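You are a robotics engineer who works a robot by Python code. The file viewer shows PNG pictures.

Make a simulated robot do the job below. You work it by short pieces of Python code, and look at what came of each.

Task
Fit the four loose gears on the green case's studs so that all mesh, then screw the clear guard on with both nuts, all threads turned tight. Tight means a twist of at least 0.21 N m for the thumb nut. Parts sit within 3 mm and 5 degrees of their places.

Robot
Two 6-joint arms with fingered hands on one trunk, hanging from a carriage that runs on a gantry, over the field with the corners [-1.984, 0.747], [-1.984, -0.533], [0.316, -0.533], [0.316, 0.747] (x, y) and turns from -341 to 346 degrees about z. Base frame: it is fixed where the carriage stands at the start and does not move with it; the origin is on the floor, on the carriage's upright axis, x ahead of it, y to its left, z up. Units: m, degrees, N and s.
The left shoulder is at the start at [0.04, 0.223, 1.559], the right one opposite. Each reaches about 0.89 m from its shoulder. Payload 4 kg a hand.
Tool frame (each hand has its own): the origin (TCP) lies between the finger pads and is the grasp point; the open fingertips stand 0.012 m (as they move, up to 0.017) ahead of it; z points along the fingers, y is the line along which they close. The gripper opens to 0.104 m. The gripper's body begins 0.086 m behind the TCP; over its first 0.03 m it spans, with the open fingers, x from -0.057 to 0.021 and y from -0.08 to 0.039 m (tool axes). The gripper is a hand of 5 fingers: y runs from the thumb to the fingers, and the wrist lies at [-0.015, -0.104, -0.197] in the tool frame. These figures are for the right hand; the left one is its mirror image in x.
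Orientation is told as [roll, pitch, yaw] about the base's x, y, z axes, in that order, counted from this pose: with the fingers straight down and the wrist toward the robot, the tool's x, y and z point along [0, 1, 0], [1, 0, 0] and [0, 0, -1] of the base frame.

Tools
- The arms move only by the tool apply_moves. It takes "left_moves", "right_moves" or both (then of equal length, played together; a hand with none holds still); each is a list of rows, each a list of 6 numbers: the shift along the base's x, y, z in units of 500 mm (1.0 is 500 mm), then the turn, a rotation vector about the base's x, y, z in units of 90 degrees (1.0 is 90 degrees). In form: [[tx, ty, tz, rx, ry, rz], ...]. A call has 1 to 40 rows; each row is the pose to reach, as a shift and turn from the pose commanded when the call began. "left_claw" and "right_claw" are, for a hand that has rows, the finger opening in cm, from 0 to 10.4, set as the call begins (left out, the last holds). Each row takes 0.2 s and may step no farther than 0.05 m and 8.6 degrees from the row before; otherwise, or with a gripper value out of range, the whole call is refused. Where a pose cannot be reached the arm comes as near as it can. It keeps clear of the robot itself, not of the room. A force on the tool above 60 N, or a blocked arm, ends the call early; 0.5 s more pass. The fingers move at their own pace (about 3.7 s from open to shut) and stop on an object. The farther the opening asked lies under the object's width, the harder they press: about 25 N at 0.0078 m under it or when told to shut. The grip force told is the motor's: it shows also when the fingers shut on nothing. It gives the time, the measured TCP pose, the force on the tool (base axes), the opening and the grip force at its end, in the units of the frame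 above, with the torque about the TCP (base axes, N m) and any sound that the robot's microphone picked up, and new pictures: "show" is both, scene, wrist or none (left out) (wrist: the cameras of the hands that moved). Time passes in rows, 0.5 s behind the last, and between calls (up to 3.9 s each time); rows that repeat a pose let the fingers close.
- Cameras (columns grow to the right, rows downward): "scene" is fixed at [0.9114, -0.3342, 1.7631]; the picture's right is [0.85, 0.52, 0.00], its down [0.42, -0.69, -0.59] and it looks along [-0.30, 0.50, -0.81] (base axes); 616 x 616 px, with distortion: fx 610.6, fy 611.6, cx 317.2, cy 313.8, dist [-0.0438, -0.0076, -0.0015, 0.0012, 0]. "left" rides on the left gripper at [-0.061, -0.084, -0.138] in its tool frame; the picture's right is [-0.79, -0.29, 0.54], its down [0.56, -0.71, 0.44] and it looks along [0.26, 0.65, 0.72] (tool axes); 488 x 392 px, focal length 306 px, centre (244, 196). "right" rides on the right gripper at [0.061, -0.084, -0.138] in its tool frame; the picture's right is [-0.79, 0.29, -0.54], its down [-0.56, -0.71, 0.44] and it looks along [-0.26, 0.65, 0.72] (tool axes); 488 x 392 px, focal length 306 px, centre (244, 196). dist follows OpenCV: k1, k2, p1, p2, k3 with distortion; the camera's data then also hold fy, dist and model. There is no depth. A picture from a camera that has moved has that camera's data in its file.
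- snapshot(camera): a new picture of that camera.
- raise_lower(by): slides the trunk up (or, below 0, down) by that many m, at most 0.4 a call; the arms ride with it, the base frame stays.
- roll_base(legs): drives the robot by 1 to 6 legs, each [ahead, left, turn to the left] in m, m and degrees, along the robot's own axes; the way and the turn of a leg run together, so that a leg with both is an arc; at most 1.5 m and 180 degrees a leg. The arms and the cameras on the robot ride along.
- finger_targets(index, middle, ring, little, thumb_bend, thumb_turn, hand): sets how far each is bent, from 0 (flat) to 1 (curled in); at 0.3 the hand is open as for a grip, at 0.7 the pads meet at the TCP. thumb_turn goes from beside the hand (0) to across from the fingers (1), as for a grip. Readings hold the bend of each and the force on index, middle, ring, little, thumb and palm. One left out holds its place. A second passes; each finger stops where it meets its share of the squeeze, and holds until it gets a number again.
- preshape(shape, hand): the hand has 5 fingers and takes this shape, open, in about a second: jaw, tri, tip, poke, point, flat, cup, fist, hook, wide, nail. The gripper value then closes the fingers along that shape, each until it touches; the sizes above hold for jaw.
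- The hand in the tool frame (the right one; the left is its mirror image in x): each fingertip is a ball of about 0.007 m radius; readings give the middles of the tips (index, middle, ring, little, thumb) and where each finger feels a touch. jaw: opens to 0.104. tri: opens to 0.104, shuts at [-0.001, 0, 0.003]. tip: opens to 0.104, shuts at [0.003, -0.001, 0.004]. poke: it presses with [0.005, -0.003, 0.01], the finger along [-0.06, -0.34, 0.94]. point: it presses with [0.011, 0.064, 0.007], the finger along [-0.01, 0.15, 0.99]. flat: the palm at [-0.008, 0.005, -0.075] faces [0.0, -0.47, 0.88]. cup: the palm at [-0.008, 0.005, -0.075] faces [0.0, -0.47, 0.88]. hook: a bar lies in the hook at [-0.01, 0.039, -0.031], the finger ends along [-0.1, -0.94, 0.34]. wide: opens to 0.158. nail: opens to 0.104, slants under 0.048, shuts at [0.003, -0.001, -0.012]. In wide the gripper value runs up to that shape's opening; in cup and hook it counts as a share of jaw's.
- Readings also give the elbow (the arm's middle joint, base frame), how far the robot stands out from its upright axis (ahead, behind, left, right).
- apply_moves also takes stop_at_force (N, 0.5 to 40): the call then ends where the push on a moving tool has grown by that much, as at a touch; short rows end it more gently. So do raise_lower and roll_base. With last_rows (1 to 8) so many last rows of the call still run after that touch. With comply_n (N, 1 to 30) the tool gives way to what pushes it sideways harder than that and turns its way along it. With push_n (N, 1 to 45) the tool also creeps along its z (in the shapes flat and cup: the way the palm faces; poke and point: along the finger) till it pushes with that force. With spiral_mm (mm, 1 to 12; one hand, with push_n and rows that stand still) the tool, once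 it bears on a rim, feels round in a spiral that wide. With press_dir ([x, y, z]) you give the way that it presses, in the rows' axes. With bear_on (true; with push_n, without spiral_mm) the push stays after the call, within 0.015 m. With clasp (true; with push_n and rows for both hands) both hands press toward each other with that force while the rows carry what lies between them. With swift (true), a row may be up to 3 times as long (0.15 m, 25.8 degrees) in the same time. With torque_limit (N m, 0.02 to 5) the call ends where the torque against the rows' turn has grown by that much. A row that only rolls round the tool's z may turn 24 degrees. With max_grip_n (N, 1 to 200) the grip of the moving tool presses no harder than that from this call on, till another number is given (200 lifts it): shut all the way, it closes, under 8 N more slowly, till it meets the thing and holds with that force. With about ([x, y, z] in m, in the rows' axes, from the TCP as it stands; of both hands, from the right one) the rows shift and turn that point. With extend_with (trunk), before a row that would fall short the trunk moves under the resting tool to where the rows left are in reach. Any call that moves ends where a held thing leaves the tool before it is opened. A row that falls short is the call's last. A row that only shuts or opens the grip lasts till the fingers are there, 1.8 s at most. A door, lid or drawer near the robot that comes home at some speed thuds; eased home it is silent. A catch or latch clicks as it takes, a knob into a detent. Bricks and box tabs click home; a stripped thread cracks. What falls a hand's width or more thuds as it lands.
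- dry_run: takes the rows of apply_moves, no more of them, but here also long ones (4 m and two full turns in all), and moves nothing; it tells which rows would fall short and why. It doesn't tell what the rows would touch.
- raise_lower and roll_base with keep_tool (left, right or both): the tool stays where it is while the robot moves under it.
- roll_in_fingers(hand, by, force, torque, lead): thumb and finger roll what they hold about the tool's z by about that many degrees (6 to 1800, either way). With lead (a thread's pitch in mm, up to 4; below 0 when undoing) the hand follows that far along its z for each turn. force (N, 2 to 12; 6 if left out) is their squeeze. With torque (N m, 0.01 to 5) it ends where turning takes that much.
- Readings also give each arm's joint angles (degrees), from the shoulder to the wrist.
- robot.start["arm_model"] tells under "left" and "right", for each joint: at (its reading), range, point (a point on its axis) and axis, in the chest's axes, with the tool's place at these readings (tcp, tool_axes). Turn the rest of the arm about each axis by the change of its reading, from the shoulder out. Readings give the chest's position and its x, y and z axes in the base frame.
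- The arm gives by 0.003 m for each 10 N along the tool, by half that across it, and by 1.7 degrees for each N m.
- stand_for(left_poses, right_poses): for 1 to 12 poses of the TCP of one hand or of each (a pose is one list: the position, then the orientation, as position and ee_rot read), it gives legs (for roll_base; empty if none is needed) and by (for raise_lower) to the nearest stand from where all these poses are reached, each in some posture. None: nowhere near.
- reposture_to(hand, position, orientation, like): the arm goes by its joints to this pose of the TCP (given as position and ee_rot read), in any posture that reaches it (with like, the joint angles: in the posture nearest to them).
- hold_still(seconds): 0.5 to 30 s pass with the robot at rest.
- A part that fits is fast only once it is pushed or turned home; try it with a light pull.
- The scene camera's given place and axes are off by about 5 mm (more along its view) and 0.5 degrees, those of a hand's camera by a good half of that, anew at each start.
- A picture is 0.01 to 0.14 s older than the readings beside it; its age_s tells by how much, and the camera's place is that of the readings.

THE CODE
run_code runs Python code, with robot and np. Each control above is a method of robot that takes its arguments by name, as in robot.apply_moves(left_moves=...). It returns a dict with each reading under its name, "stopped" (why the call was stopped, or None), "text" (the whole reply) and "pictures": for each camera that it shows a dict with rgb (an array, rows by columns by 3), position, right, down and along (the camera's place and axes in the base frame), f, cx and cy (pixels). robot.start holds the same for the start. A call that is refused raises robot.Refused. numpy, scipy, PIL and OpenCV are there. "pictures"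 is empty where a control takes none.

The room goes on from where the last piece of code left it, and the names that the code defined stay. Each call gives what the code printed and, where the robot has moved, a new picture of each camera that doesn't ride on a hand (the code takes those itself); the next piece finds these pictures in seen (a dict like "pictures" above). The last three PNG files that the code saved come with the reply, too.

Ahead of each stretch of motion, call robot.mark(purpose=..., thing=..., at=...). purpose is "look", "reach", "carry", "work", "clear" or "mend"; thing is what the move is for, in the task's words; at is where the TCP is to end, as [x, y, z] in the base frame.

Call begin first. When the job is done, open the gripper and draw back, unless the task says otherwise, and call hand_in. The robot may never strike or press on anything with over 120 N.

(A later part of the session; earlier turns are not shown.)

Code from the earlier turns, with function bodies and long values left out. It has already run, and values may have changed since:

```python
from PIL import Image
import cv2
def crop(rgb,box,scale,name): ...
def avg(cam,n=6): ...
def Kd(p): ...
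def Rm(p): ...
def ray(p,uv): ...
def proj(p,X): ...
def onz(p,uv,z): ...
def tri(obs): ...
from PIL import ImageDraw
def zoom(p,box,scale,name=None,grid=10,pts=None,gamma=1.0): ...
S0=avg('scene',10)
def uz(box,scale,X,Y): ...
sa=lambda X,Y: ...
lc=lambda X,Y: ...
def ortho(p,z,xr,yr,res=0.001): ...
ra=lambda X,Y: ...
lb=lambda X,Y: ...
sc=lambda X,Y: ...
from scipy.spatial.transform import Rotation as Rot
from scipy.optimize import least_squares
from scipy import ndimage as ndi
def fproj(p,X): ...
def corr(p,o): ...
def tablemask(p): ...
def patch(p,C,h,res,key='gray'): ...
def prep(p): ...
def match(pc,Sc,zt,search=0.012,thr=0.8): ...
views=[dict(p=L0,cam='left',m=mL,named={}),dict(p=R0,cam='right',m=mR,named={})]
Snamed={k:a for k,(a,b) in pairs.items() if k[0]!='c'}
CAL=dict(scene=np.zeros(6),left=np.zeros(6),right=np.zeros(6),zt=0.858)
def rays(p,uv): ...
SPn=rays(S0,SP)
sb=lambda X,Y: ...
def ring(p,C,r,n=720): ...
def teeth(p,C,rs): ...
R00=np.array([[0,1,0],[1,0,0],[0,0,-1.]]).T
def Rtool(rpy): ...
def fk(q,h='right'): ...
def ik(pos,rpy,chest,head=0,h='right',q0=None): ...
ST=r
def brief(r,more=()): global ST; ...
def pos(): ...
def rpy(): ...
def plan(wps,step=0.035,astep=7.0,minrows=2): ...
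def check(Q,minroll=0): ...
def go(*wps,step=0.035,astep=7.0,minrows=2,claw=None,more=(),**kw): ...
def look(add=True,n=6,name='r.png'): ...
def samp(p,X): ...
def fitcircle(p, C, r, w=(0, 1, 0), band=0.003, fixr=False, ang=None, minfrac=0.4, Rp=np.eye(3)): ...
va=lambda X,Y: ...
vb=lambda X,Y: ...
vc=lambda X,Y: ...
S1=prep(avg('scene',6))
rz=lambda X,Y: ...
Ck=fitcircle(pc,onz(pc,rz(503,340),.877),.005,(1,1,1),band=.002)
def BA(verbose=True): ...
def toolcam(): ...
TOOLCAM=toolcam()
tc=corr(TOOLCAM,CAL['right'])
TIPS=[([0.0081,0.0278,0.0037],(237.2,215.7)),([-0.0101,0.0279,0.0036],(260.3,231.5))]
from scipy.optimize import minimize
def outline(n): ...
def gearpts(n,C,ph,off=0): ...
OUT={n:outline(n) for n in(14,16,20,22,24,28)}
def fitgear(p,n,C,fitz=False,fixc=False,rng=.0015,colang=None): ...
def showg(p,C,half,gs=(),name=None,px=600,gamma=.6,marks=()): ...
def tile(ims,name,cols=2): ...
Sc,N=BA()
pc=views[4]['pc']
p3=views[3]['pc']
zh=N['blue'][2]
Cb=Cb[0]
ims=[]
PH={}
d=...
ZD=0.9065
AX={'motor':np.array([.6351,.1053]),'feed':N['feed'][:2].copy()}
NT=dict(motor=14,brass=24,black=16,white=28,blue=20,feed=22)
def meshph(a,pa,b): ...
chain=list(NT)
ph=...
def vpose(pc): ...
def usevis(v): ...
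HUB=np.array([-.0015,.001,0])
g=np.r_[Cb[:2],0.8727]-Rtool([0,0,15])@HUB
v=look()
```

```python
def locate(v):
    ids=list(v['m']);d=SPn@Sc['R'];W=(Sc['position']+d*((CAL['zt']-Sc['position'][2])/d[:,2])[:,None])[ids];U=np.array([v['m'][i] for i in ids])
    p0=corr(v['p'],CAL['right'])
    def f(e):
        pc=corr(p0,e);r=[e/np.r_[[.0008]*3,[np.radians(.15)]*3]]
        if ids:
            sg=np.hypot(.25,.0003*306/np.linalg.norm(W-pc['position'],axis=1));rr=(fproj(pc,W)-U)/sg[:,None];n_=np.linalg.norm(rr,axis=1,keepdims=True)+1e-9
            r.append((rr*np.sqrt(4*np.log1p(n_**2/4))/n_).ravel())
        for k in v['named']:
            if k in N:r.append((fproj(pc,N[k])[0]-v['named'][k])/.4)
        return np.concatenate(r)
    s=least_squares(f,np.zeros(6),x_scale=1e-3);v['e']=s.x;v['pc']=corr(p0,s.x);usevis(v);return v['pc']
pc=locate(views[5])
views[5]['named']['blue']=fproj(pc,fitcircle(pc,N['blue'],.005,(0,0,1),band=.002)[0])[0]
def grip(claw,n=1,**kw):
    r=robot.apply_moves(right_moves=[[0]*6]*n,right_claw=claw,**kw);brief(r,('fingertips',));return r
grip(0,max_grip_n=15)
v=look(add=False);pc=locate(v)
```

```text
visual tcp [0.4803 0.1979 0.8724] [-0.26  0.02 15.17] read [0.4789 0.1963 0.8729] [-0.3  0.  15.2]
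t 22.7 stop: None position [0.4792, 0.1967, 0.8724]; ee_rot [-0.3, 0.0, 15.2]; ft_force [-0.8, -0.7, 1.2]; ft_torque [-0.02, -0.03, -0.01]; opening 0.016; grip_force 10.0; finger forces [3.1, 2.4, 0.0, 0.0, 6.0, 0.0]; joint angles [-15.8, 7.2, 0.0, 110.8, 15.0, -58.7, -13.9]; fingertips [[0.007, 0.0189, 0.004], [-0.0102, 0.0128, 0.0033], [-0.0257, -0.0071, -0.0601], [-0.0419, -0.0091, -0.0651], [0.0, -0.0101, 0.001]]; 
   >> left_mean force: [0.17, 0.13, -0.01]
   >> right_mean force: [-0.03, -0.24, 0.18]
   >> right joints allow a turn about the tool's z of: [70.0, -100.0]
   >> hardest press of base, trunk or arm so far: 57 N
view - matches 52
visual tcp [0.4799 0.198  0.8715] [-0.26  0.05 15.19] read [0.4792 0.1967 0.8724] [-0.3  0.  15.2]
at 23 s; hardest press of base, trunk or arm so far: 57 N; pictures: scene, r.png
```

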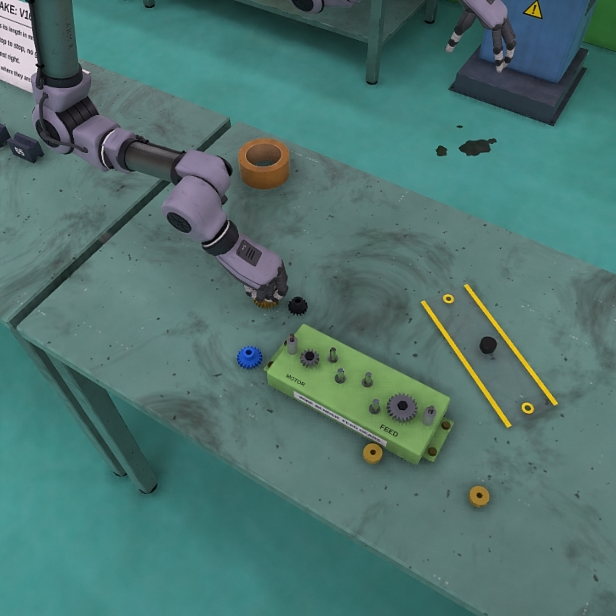

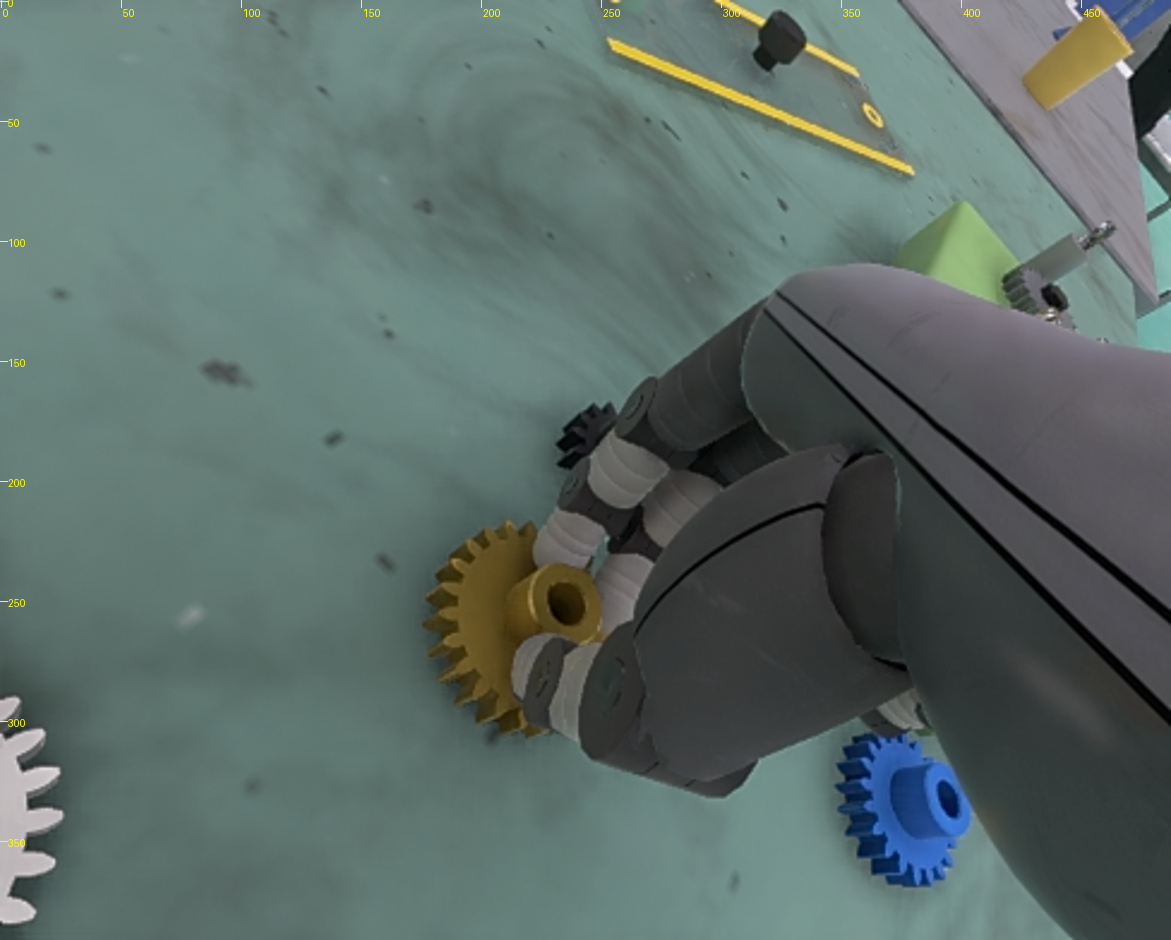

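```python
def circ3(t):
    A=2*(t[1:,:2]-t[0,:2]);b=(t[1:,:2]**2).sum(1)-(t[0,:2]**2).sum();c=np.linalg.solve(A,b);return c,np.linalg.norm(t[0,:2]-c)
def inhand(v,n,ztop,w,name='a.png',guess=(236,251)):
    pc=v['pc'];t,a=vpose(pc);Rt=Rtool(a)
    B=fitcircle(pc,onz(pc,guess,ztop),.005,w,band=.003);print('bore',B[0].round(4),round(B[1],5),B[2:],'px',fproj(pc,B[0]).round(1))
    Cg,ph,s_=fitgear(pc,n,B[0]-[0,0,.013],colang=a[2]+np.arange(70,140,4))
    hb=Rt.T@(B[0]-t);hd=Rt.T@(Cg-t)
    print('disc',Cg.round(4),'ph',round(ph,1),s_,'in tool: bore',hb.round(4),'disc',hd.round(4),'ph-yaw',round((ph-a[2])%(360/n),1),'tips',circ3(v['p']['tips'][[0,1,4]]))
    if name:showg(pc,Cg,.036,[(n,Cg,ph)],name,px=800,marks=[B[0]+[.005*np.cos(x),.005*np.sin(x),0] for x in np.arange(0,6.28,.3)])
    return dict(B=B[0],C=Cg,ph=ph,hb=hb,hd=hd,rel=(ph-a[2])%(360/n))
H=inhand(v,24,zh,(1,0,0));vg=v
TP={'motor':PH['motor']}
for a,b in zip(chain,chain[1:]):TP[b]=meshph(a,TP[a],b)
def wrap(x,p):return (x+p/2)%p-p/2
def target(k,H,zdisc,yaw0):
    yaw=yaw0+wrap(TP[k]-H['rel']-yaw0,360/NT[k])
    return np.r_[np.r_[AX[k],zdisc]-Rtool([0,0,yaw])@H['hd'],yaw]
tg=target('brass',H,.9226+.010+.014,5);print(tg)
robot.mark(purpose='carry',thing='brass gear',at=target('brass',H,ZD,5)[:3].tolist())
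p0=pos()
go([p0[0],p0[1],.895,15],[.52,.187,.945,13],[.61,.155,.968,9],tg,step=.028,more=('fingertips',))
v=look()
```

```text
bore [0.4813 0.2019 0.8736] 0.00514 (81, 0.05) px [[235.7 251.3]]
disc [0.4815 0.2018 0.8606] ph 13.0 0.218 in tool: bore [ 0.0034  0.0023 -0.002 ] disc [0.0033 0.0025 0.011 ] ph-yaw 12.8 tips (array([0.00236346, 0.00467434]), np.float64(0.014962184980094419))
[0.66342653 0.12537619 0.95757558 9.2787279 ]
t 25.6 stop: None position [0.6644, 0.1256, 0.9586]; ee_rot [0.1, 0.1, 8.9]; ft_force [-1.0, -0.7, -1.7]; ft_torque [-0.03, 0.04, 0.0]; opening 0.0147; grip_force 14.7; finger forces [8.8, 5.6, 0.0, 0.0, 11.1, 0.0]; joint angles [16.3, 15.0, 0.0, 89.0, 20.4, -68.8, -8.7]; fingertips [[0.007, 0.0189, 0.004], [-0.0093, 0.0104, 0.0025], [-0.0269, -0.004, -0.0659], [-0.0424, -0.0072, -0.0712], [0.0005, -0.0089, 0.0014]]; 
   >> right joints allow a turn about the tool's z of: [140.0, -90.0]
   >> hardest press of base, trunk or arm so far: 57 N
view 6 matches 63
at 26 s; hardest press of base, trunk or arm so far: 57 N; pictures: scene, a.png, r.png
```

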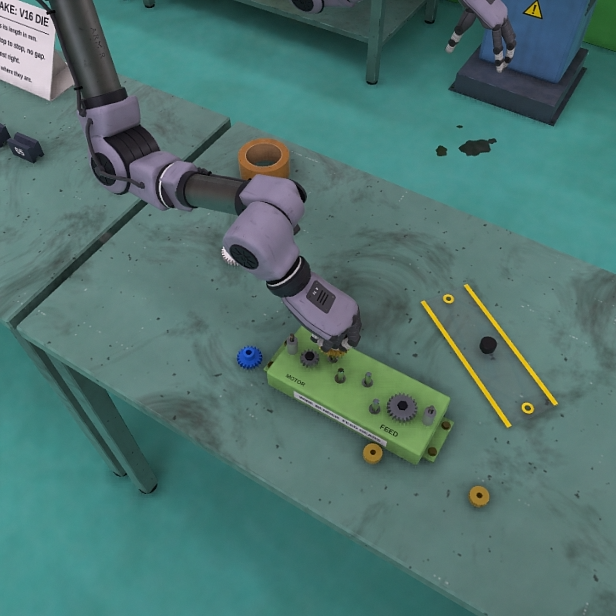

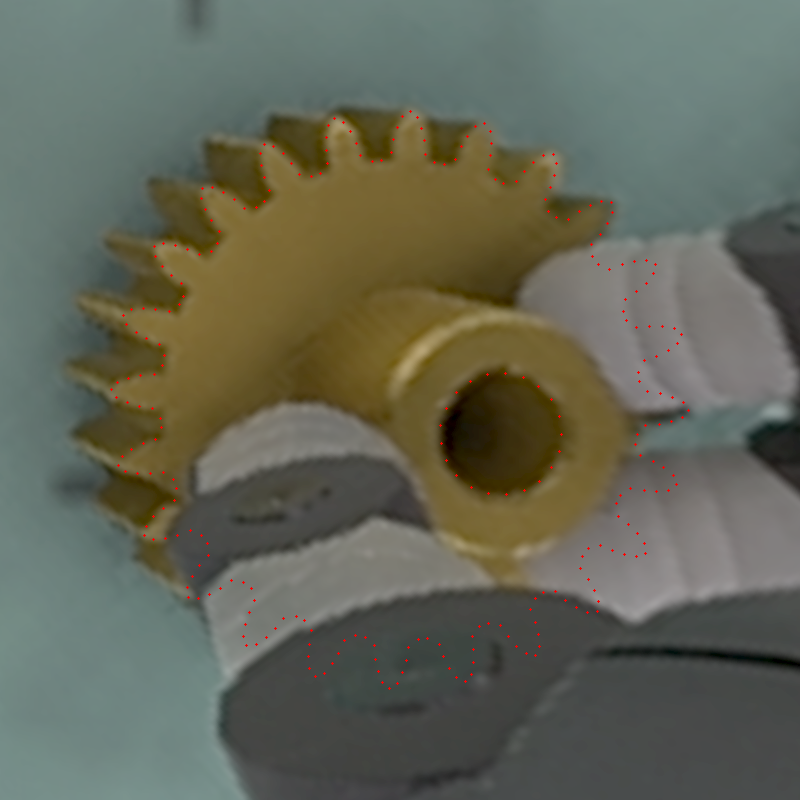

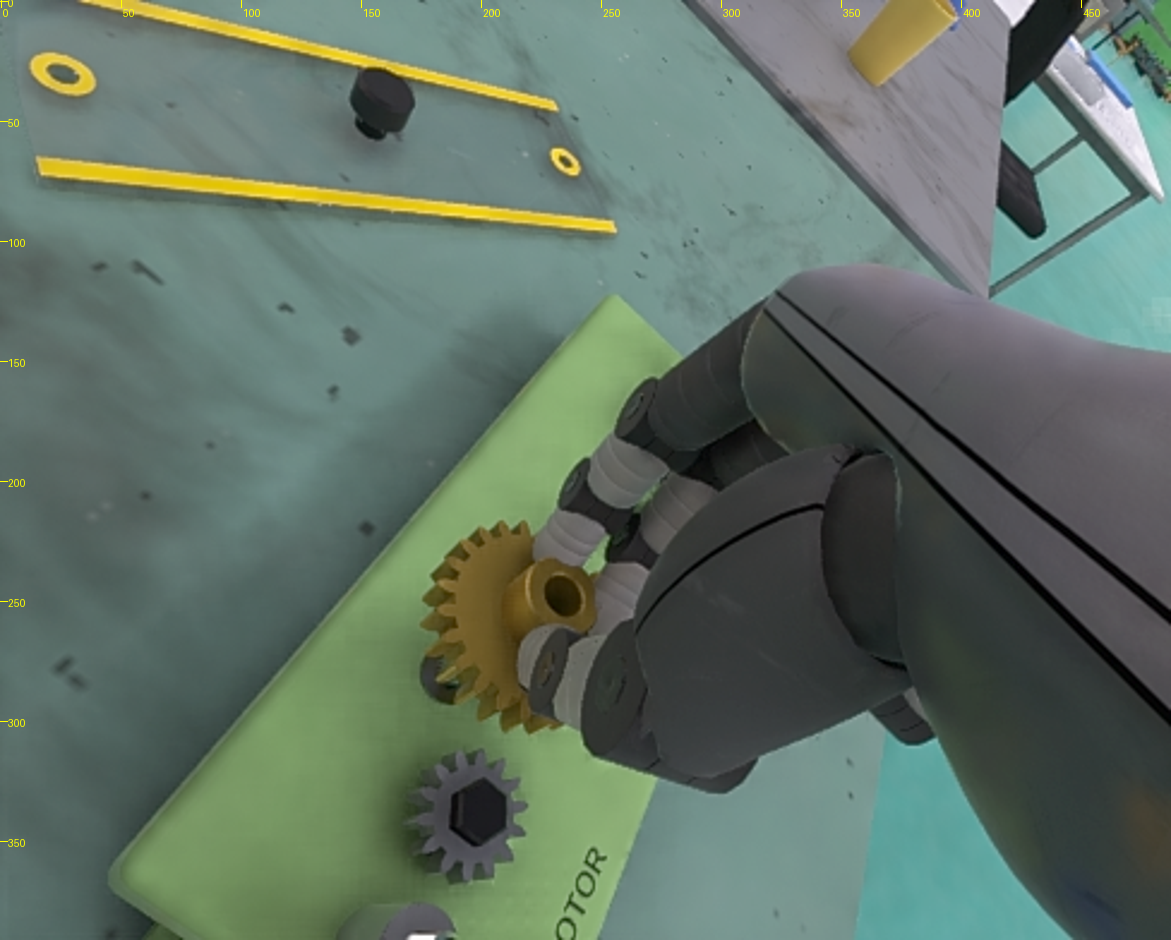

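```python
def poly(n):
    prof=[(n-2.5,1.6),(n-1.2,1.5),(n,1.3),(n+1,.92),(n+2,.42)];P=[]
    for k in range(n):
        a=2*np.pi*k/n;R=np.array([[np.cos(a),-np.sin(a)],[np.sin(a),np.cos(a)]])
        P+=[R@[r,-w] for r,w in prof]+[R@[r,w] for r,w in prof[::-1]]
    return np.array(P)*1e-3
POLY={n:poly(n) for n in OUT}
CIRC=np.c_[np.cos(np.arange(40)*np.pi/20),np.sin(np.arange(40)*np.pi/20)]
def gR(x):return Rot.from_rotvec(np.radians([x[3],x[4],0])).as_matrix()@Rot.from_euler('z',x[5],degrees=True).as_matrix()
def render(pc,n,x,box,ss=8):
    C=x[:3]*1e-3;R=gR(x);W=lambda P,z:np.c_[P,np.full(len(P),z)]@R.T+C
    px=lambda X:np.round((((fproj(pc,X)-box[:2]+.5)*ss)-.5)*16).astype(np.int32)
    L=np.zeros(((box[3]-box[1])*ss,(box[2]-box[0])*ss),np.uint8)
    P=POLY[n];Tw=W(P,0);T_=px(Tw);B=px(W(P,-.010));E=np.roll(P,-1,0)-P;Nn=np.c_[E[:,1],-E[:,0],0*E[:,0]]@R.T
    vis=((pc['position']-Tw)*Nn).sum(1)>0;dist=np.linalg.norm(Tw-pc['position'],axis=1)
    for i in np.argsort(-dist):
        if vis[i]:
            j=(i+1)%len(P);cv2.fillConvexPoly(L,np.array([T_[i],T_[j],B[j],B[i]]),6 if i%10==4 else (1 if i%10<4 else 7),shift=4)
    cv2.fillPoly(L,[T_],2,shift=4)
    cv2.fillConvexPoly(L,cv2.convexHull(np.r_[px(W(CIRC*.0095,0)),px(W(CIRC*.0095,.013))]),3,shift=4)
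    cv2.fillConvexPoly(L,px(W(CIRC*.0094,.013)),4,shift=4);cv2.fillConvexPoly(L,px(W(CIRC*.005,.013)),5,shift=4)
    sz=(box[2]-box[0],box[3]-box[1])
    return np.stack([cv2.GaussianBlur(cv2.resize((L==k).astype(np.float32),sz,interpolation=cv2.INTER_AREA),(0,0),.55) for k in range(8)],-1)
def fitpose(pc,n,x0,mask,box=(160,195,265,320),prior=None):
    box=np.array(box);I=pc['rgbf'][box[1]:box[3],box[0]:box[2]];m=mask[box[1]:box[3],box[0]:box[2]].copy()
    x0=np.array(x0,float);near=ndi.binary_dilation(render(pc,n,x0,box)[...,0]<.5,iterations=5);m&=near
    vv,uu=np.nonzero(m);u=(uu-uu.mean())/30;w=(vv-vv.mean())/30;Bf=np.c_[np.ones(len(u)),u,w,u*u,w*w,u*w];Y=np.sqrt(I[m])
    def f(x):
        A=(render(pc,n,x,box)[m][:,:,None]*Bf[:,None,:]).reshape(len(u),-1)
        c=np.linalg.solve(A.T@A+np.diag(np.tile([1e-4,.3,.3,.5,.5,.5],8)),A.T@Y);r=(A@c-Y).ravel()
        return np.sign(r)*np.sqrt(np.log1p(r*r/.5)*.5)
    x=x0.copy();hs=np.array([.15,.15,.15,.5,.5,.5]);r=f(x)
    for it in range(25):
        J=np.stack([(f(x+h)-f(x-h))/2 for h in np.diag(hs)],1);dx=-np.linalg.solve(J.T@J+1e-3*np.eye(6),J.T@r)*hs
        c=[(np.sum((rr:=f(x+s_*dx))**2),s_,rr) for s_ in(.5,1,2,4)];c.sort(key=lambda q:q[0])
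        if c[0][0]>=np.sum(r**2)-.02:break
        x=x+c[0][1]*dx;r=c[0][2]
    print('pose',x.round(2),'cost',round(np.sum(r**2),1),'n',len(u),'it',it)
    C=x[:3]*1e-3;R=gR(x);W=lambda P,z:np.c_[P,np.full(len(P),z)]@R.T+C
    rgb=pc['rgb'].copy();rgb[~mask]=rgb[~mask]//2
    zoom(rgb,tuple(int(b) for b in box),9,'a.png',gamma=.6,pts=fproj(pc,np.r_[W(POLY[n],0),W(POLY[n][4::10],-.01),W(CIRC*.005,.013),W(CIRC*.0095,.013)]))
    return x
def fingermask(polys):
    m=np.ones((392,488),np.uint8)
    for P in polys:cv2.fillPoly(m,[np.array(P,np.int32)],0)
    return m>0
v=views[6];pc=locate(v)
Cm,ph,s_=fitgear(pc,14,np.r_[AX['motor'],ZD]);print('motor',Cm,ph,s_,AX['motor'])
print('washer',fitcircle(pc,np.r_[AX['brass'],.896],.009,fixr=True,ang=np.arange(70,220,3.)),AX['brass'])
f_=pc['rgbf'];sat=(f_.max(2)-f_.min(2))/f_.max(2).clip(1)
mask=ndi.binary_erosion(ndi.binary_closing((sat>.25)&(f_[...,2]<f_[...,0])),iterations=1)
t,a=vpose(pc);x0=np.r_[(t+Rtool(a)@H['hd'])*1e3,0,0,a[2]+H['rel']];print(x0.round(1))
x=fitpose(pc,24,x0+[0,1,0,-3,0,0],mask)
```

```text
visual tcp [0.6642 0.1254 0.9583] [ 0.11 -0.07  8.92] read [0.6644 0.1256 0.9586] [0.1 0.1 8.9]
motor [0.63476645 0.1057832  0.9065    ] 25.6686886512267 0.464 [0.6351 0.1053]
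washer (array([0.66487826, 0.12938127, 0.896     ]), 0.009, 48, 0.15) [0.66539511 0.12908692]
[666.2 129.1 947.4   0.    0.   21.8]
pose [667.25 130.   946.42  -2.06   2.92  22.29] cost 2755.3 n 4662 it 6
at 26 s; hardest press of base, trunk or arm so far: 57 N; pictures: a.png
```

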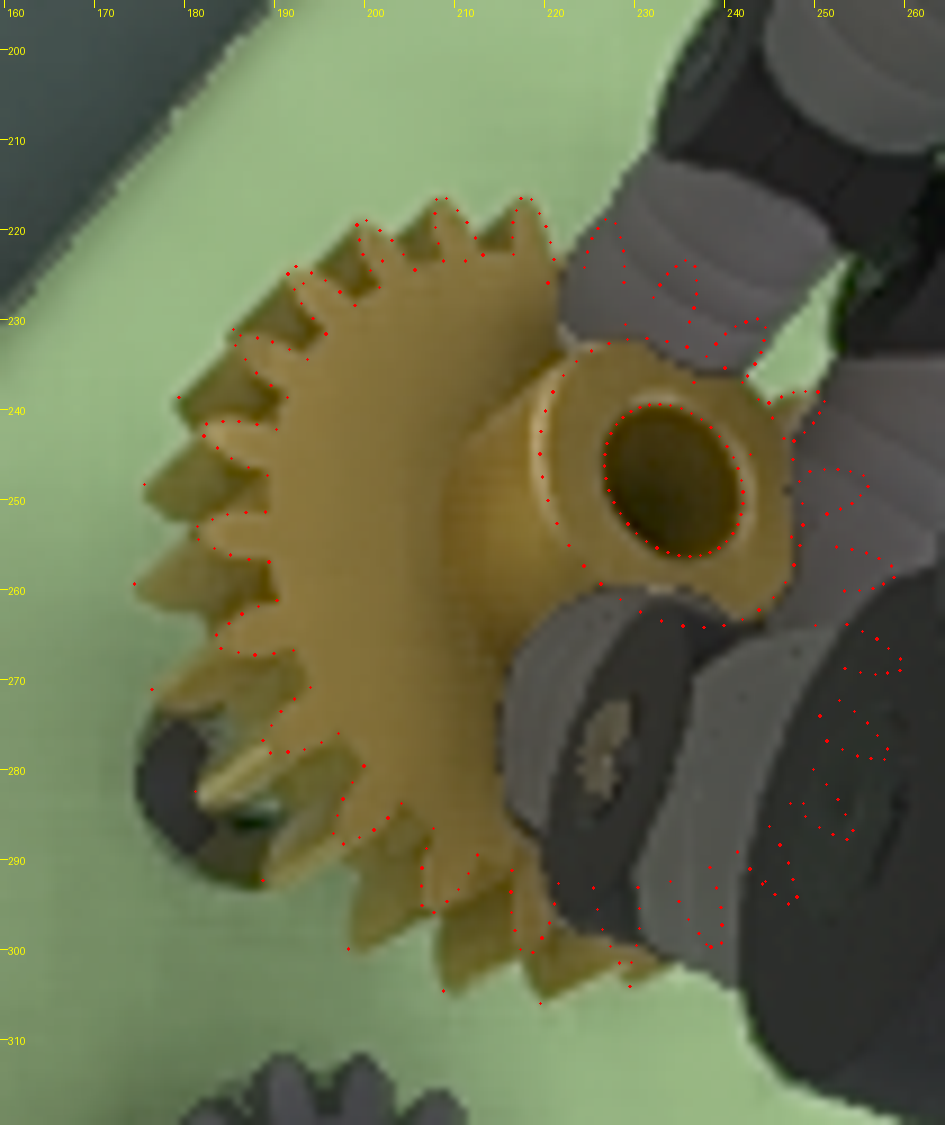

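```python
x6=x.copy()
def satmask(pc,thr=.16):
    f_=cv2.GaussianBlur(pc['rgbf'],(0,0),.7);sat=(f_.max(2)-f_.min(2))/f_.max(2).clip(1)
    return ndi.binary_erosion(ndi.binary_closing((sat>thr)),iterations=1)
fm=fingermask([[(214,275),(222,262),(245,265),(270,240),(270,330),(235,310),(218,298)]])
x5=fitpose(views[5]['pc'],24,[481.6,197,860.6,0,0,14.9],satmask(views[5]['pc'])&fingermask([[(203,300),(212,286),(245,290),(270,270),(270,330),(205,330)]]))
xg=fitpose(vg['pc'],24,np.r_[H['C']*1e3,0,0,H['ph']],satmask(vg['pc'])&fm)
xb=fitpose(pc,24,x0+[2,1,-2,0,0,0],mask&fm)
```

```text
pose [484.46 201.69 860.21   1.31  -0.87  30.78] cost 2082.5 n 4798 it 24
pose [ 4.8157e+02  2.0181e+02  8.6050e+02 -9.0000e-02 -1.8000e-01  1.2920e+01] cost 2105.0 n 4501 it 1
pose [667.63 129.9  945.76  -1.64   2.83  22.43] cost 2397.3 n 4395 it 5
at 26 s; hardest press of base, trunk or arm so far: 57 N; pictures: a.png
```

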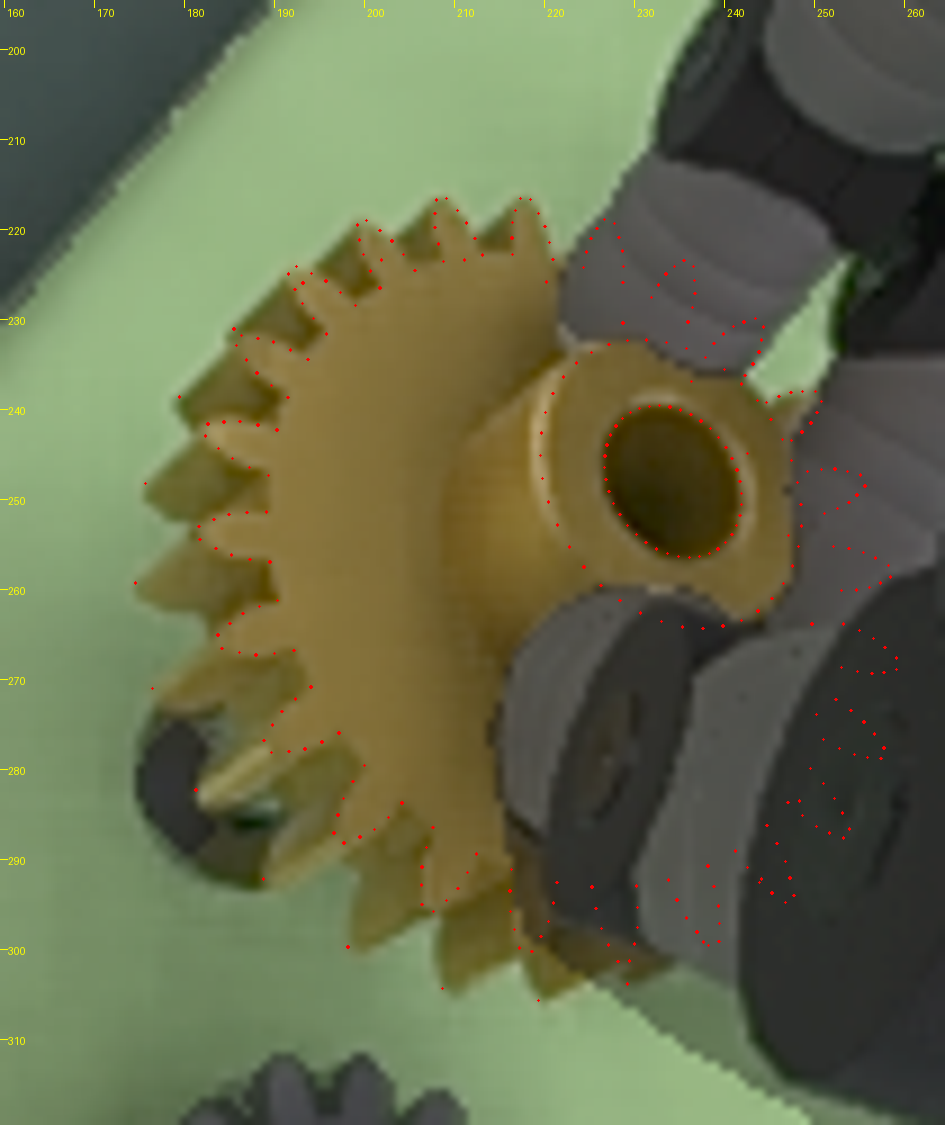

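```python
TP={'motor':0.2}
for a,b in zip(chain,chain[1:]):TP[b]=meshph(a,TP[a],b)
print(TP)
def tool_for(pc,x,k,xy,zdisc,ph=None,yaw0=None):
    t,a=vpose(pc);Rt=Rtool(a);Rg=gR(x);C=x[:3]*1e-3
    ph=TP[k] if ph is None else ph
    base=x[5]+(0 if yaw0 is None else yaw0-a[2])
    ph=base+wrap(ph-base,360/NT[k])
    D=Rot.from_euler('z',ph,degrees=True).as_matrix()@Rg.T
    return np.r_[np.r_[xy,zdisc]+D@(t-C),Rot.from_matrix(D@Rt@R00.T).as_euler('xyz',degrees=True)]
def rel(d,step=.003,rz=0,**kw):
    d=np.array(d,float);n=max(1,int(np.ceil(max(np.linalg.norm(d)/step,abs(rz)/6))))
    r=robot.apply_moves(right_moves=[np.r_[d*i/n/.5,0,0,rz*i/n/90].tolist() for i in range(1,n+1)],**kw);brief(r,('fingertips',));return r
x=(x6+xb)/2
w=tool_for(pc,x,'brass',[.6650,.1295],.9226+.010+.003);print(w)
go(w,step=.006,astep=2)
v=look(add=False,name=None);pc=locate(v)
Cm,ph,s_=fitgear(pc,14,np.r_[AX['motor'],ZD]);print('motor',Cm,ph,s_,AX['motor'])
x=fitpose(pc,24,[665,129.5,935.6,0,0,22.7],satmask(pc)&fm)
```

```text
{'motor': 0.2, 'brass': np.float64(7.768607991835694), 'black': np.float64(6.5709035385892065), 'white': np.float64(11.349341805617595), 'blue': np.float64(3.8428661138306097), 'feed': np.float64(12.479367106602378)}
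[ 0.66120743  0.12450979  0.94749694  1.49165252 -3.19227082  9.29072108]
t 26.7 stop: None position [0.66, 0.1232, 0.9484]; ee_rot [1.3, -3.3, 9.3]; ft_force [-0.2, 0.6, -2.0]; ft_torque [0.0, 0.05, -0.02]; opening 0.0139; grip_force 15.2; finger forces [9.2, 5.4, 0.1, 0.0, 11.0, 0.0]; joint angles [13.5, 16.4, 0.0, 89.7, 23.7, -63.4, -9.1]; 
   >> right joints allow a turn about the tool's z of: [150.0, -90.0]
   >> hardest press of base, trunk or arm so far: 57 N
view - matches 67
visual tcp [0.6606 0.124  0.9479] [ 1.3  -3.43  9.28] read [0.66   0.1232 0.9484] [ 1.3 -3.3  9.3]
motor [0.63474829 0.10571057 0.9065    ] 25.414835546896455 0.465 [0.6351 0.1053]
pose [ 6.6446e+02  1.2897e+02  9.3600e+02 -2.6000e-01 -3.1000e-01  2.2740e+01] cost 2402.7 n 4542 it 4
at 27 s; hardest press of base, trunk or arm so far: 57 N; pictures: scene, a.png
```

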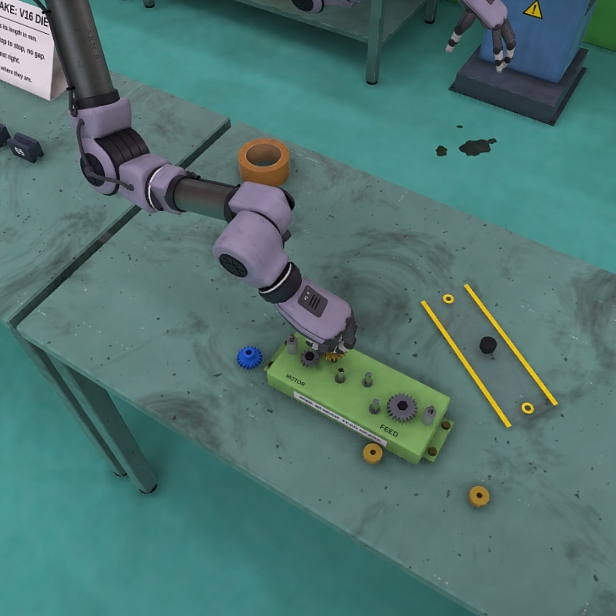

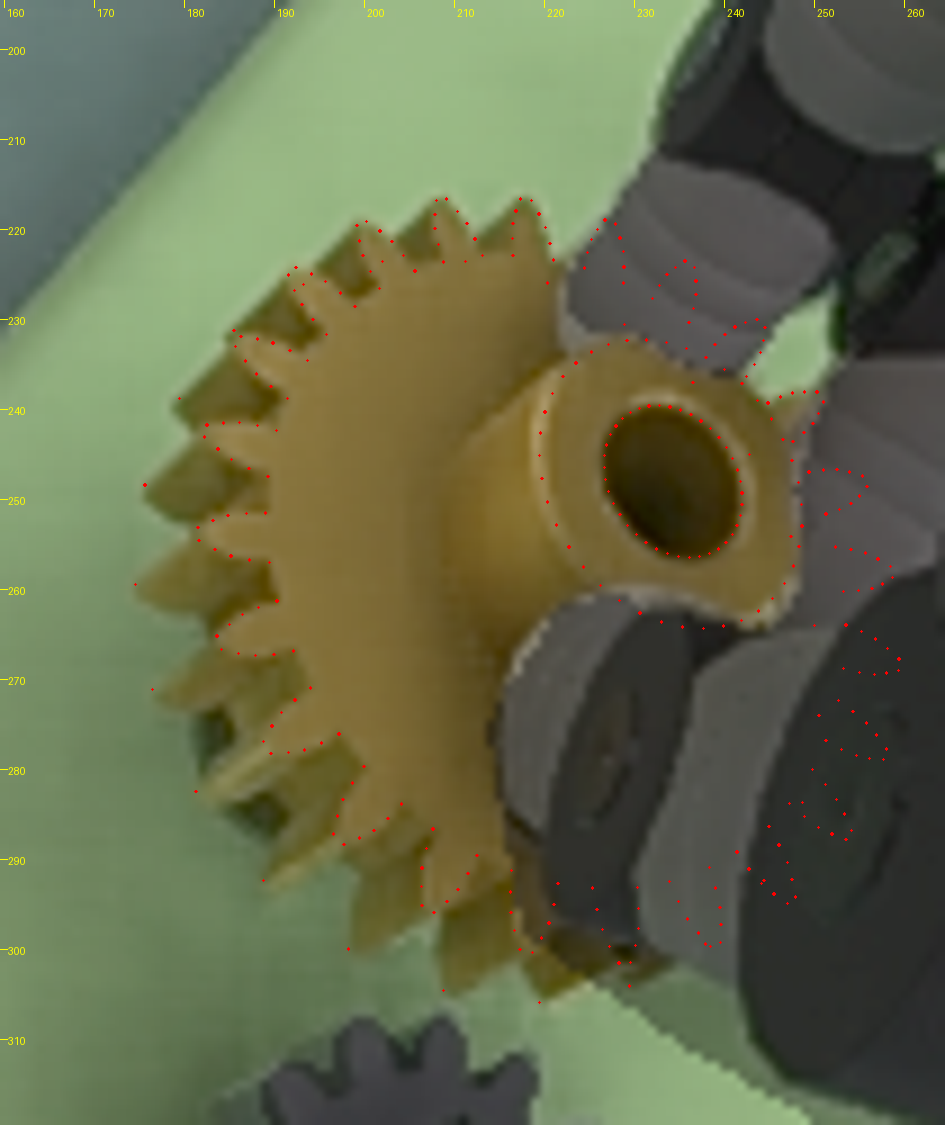

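```python
def down(dxy,dz,step=.003,rz=0,**kw):
    n=int(np.ceil(dz/step));rows=[[dxy[0]/.5,dxy[1]/.5,-.001/.5,0,0,rz/90]]+[[dxy[0]/.5,dxy[1]/.5,-(.001+(dz-.001)*i/n)/.5,0,0,rz/90] for i in range(1,n+1)]
    r=robot.apply_moves(right_moves=rows,**kw);brief(r,('fingertips',));return r
down([.0005,.0005],.032,stop_at_force=5)
v=look(add=False);pc=locate(v)
Cm,ph,s_=fitgear(pc,14,np.r_[AX['motor'],ZD]);print('motor',Cm,ph,s_,AX['motor'])
x=fitpose(pc,24,[665,129.5,pos()[2]*1e3-11.8,0,0,22.7],satmask(pc)&fm)
```

```text
t 30.1 stop: stopped in row 12 (right hand): the force on the tool changed by as much as was asked; the commanded pose now lies on the row's line, as far along as the tool got position [0.6614, 0.1225, 0.9178]; ee_rot [1.3, -3.5, 9.4]; ft_force [1.0, -2.2, -0.1]; ft_torque [-0.02, 0.01, 0.01]; opening 0.0139; grip_force 14.9; finger forces [9.5, 8.0, 0.1, 0.0, 11.1, 0.0]; joint angles [13.4, 15.1, 0.0, 84.5, 23.6, -58.5, -11.4]; fingertips [[0.007, 0.0189, 0.004], [-0.0099, 0.0118, 0.003], [-0.0269, -0.004, -0.0659], [-0.0424, -0.0072, -0.0712], [-0.0009, -0.0085, 0.0026]]; 
   >> right joints allow a turn about the tool's z of: [140.0, -80.0]
   >> hardest press of base, trunk or arm so far: 57 N
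   >> stopped in row 12 (right hand): the force on the tool changed by as much as was asked; the commanded pose now lies on the row's line, as far along as the tool got
view - matches 55
visual tcp [0.6621 0.1245 0.9172] [ 1.24 -3.52  9.26] read [0.6614 0.1225 0.9178] [ 1.3 -3.5  9.4]
motor [0.63503646 0.10549428 0.9065    ] 23.007150960699814 0.225 [0.6351 0.1053]
pose [ 6.6491e+02  1.2926e+02  9.0700e+02 -3.2000e-01  3.2000e-01  2.4720e+01] cost 2149.7 n 4438 it 7
at 30 s; hardest press of base, trunk or arm so far: 57 N; pictures: scene, r.png, a.png
```

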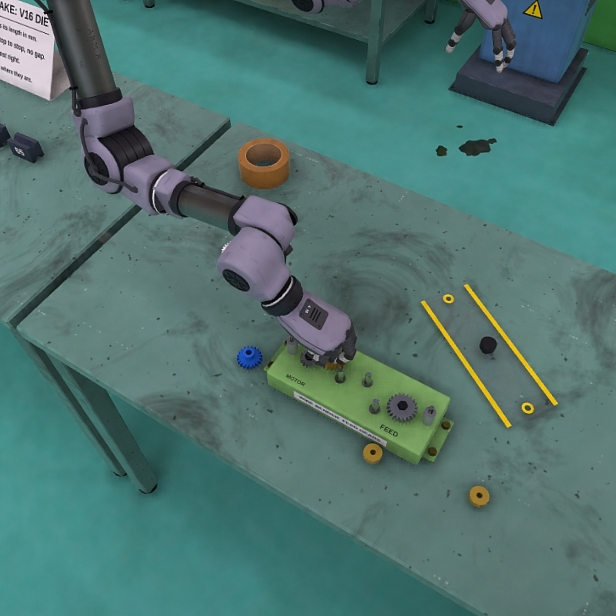

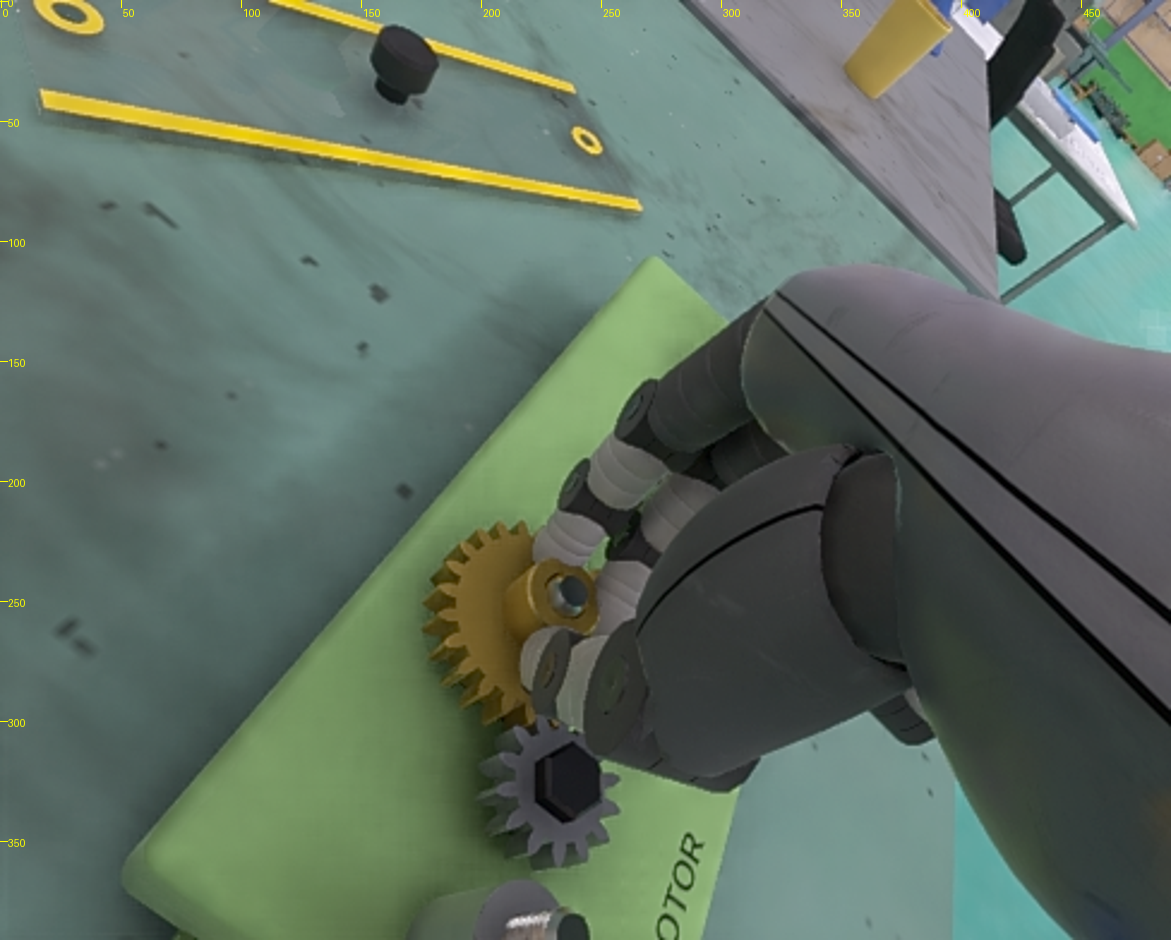

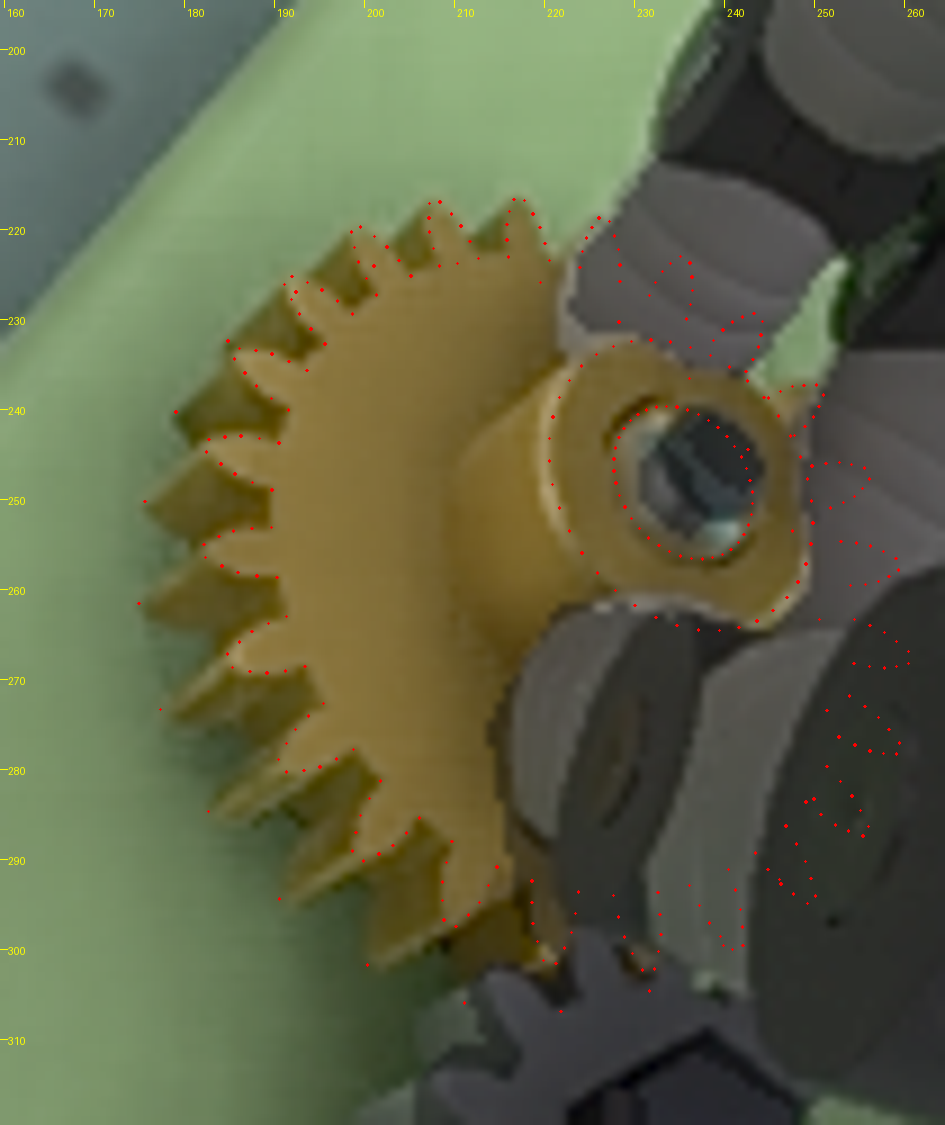

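```python
p0=pos();a0=rpy()
robot.mark(purpose='clear',thing='brass gear',at=[p0[0],p0[1],.95])
grip(2.4)
ST['right_position']=p0;ST['right_ee_rot']=a0
go([p0[0],p0[1],.935,*a0],[p0[0]-.012,p0[1]+.008,.962,12],step=.02,claw=3.2)
v=look();pc=locate(v)
for k in('motor','brass'):
    print(k,fitgear(pc,NT[k],np.r_[AX[k],ZD],colang=np.arange(70,150,4)))
g=np.r_[.5431,.2129,0.8725]-Rtool([0,0,22])@HUB
robot.mark(purpose='reach',thing='black gear',at=g.tolist())
go([.59,.18,.955,18],[g[0]+.004,g[1]-.002,.915,22],[g[0],g[1],.889,22],step=.03)
v=look(name='r2.png');pc=locate(v)
B=fitcircle(pc,[.5431,.2129,zh],.005,(1,1,1),band=.003);print(B)
```

```text
t 31.6 stop: None position [0.6628, 0.1262, 0.9196]; ee_rot [1.4, -3.3, 9.3]; ft_force [0.5, -0.1, 0.8]; ft_torque [0.01, -0.01, -0.01]; opening 0.0242; grip_force 0.0; finger forces [0.2, 0.5, 0.1, 0.0, 0.7, 0.0]; joint angles [13.4, 15.0, 0.0, 84.7, 23.5, -58.6, -11.3]; fingertips [[0.0073, 0.0204, 0.0042], [-0.0101, 0.0166, 0.0025], [-0.0269, -0.004, -0.0659], [-0.0424, -0.0072, -0.0712], [-0.0011, -0.0153, 0.0011]]; 
   >> left_mean force: [0.03, 0.19, 0.01]
   >> right_mean force: [0.78, -1.69, 0.79]
   >> right joints allow a turn about the tool's z of: [140.0, -80.0]
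   >> hardest press of base, trunk or arm so far: 57 N
t 32.8 stop: None position [0.65, 0.1312, 0.9617]; ee_rot [0.3, 0.3, 12.2]; ft_force [-0.6, 0.0, 0.2]; ft_torque [-0.05, 0.02, 0.02]; opening 0.0317; grip_force 0.0; finger forces [0.0, 0.1, 0.0, 0.0, 0.0, 0.0]; joint angles [14.1, 15.7, 0.0, 93.0, 22.8, -71.0, -10.6]; 
   >> right joints allow a turn about the tool's z of: [160.0, -100.0]
   >> hardest press of base, trunk or arm so far: 57 N
view 7 matches 68
visual tcp [0.6492 0.1327 0.9616] [ 0.33  0.12 12.07] read [0.65   0.1312 0.9617] [ 0.3  0.3 12.2]
motor (array([0.63463932, 0.10549407, 0.9065    ]), np.float64(24.31607109284511), np.float64(0.16))
brass (array([0.6650924 , 0.12924502, 0.9065    ]), np.float64(9.992187979065218), np.float64(0.294))
t 34.9 stop: None position [0.5423, 0.2133, 0.8888]; ee_rot [-0.1, 0.0, 22.1]; ft_force [0.3, -0.3, 0.5]; ft_torque [0.04, 0.02, -0.03]; opening 0.0317; grip_force 0.1; finger forces [0.1, 0.1, 0.0, 0.1, 0.1, 0.1]; joint angles [-4.3, 5.7, 0.0, 104.5, 18.7, -65.4, -21.6]; 
   >> right joints allow a turn about the tool's z of: [70.0, -100.0]
   >> hardest press of base, trunk or arm so far: 57 N
view 8 matches 83
visual tcp [0.5419 0.2152 0.8879] [-0.11  0.06 22.05] read [0.5423 0.2133 0.8888] [-0.1  0.  22.1]
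(array([0.54295591, 0.21298682, 0.87355232]), np.float64(0.005197170311528795), 82, 0.1)
at 35 s; hardest press of base, trunk or arm so far: 57 N; pictures: scene, r.png, r2.png
```

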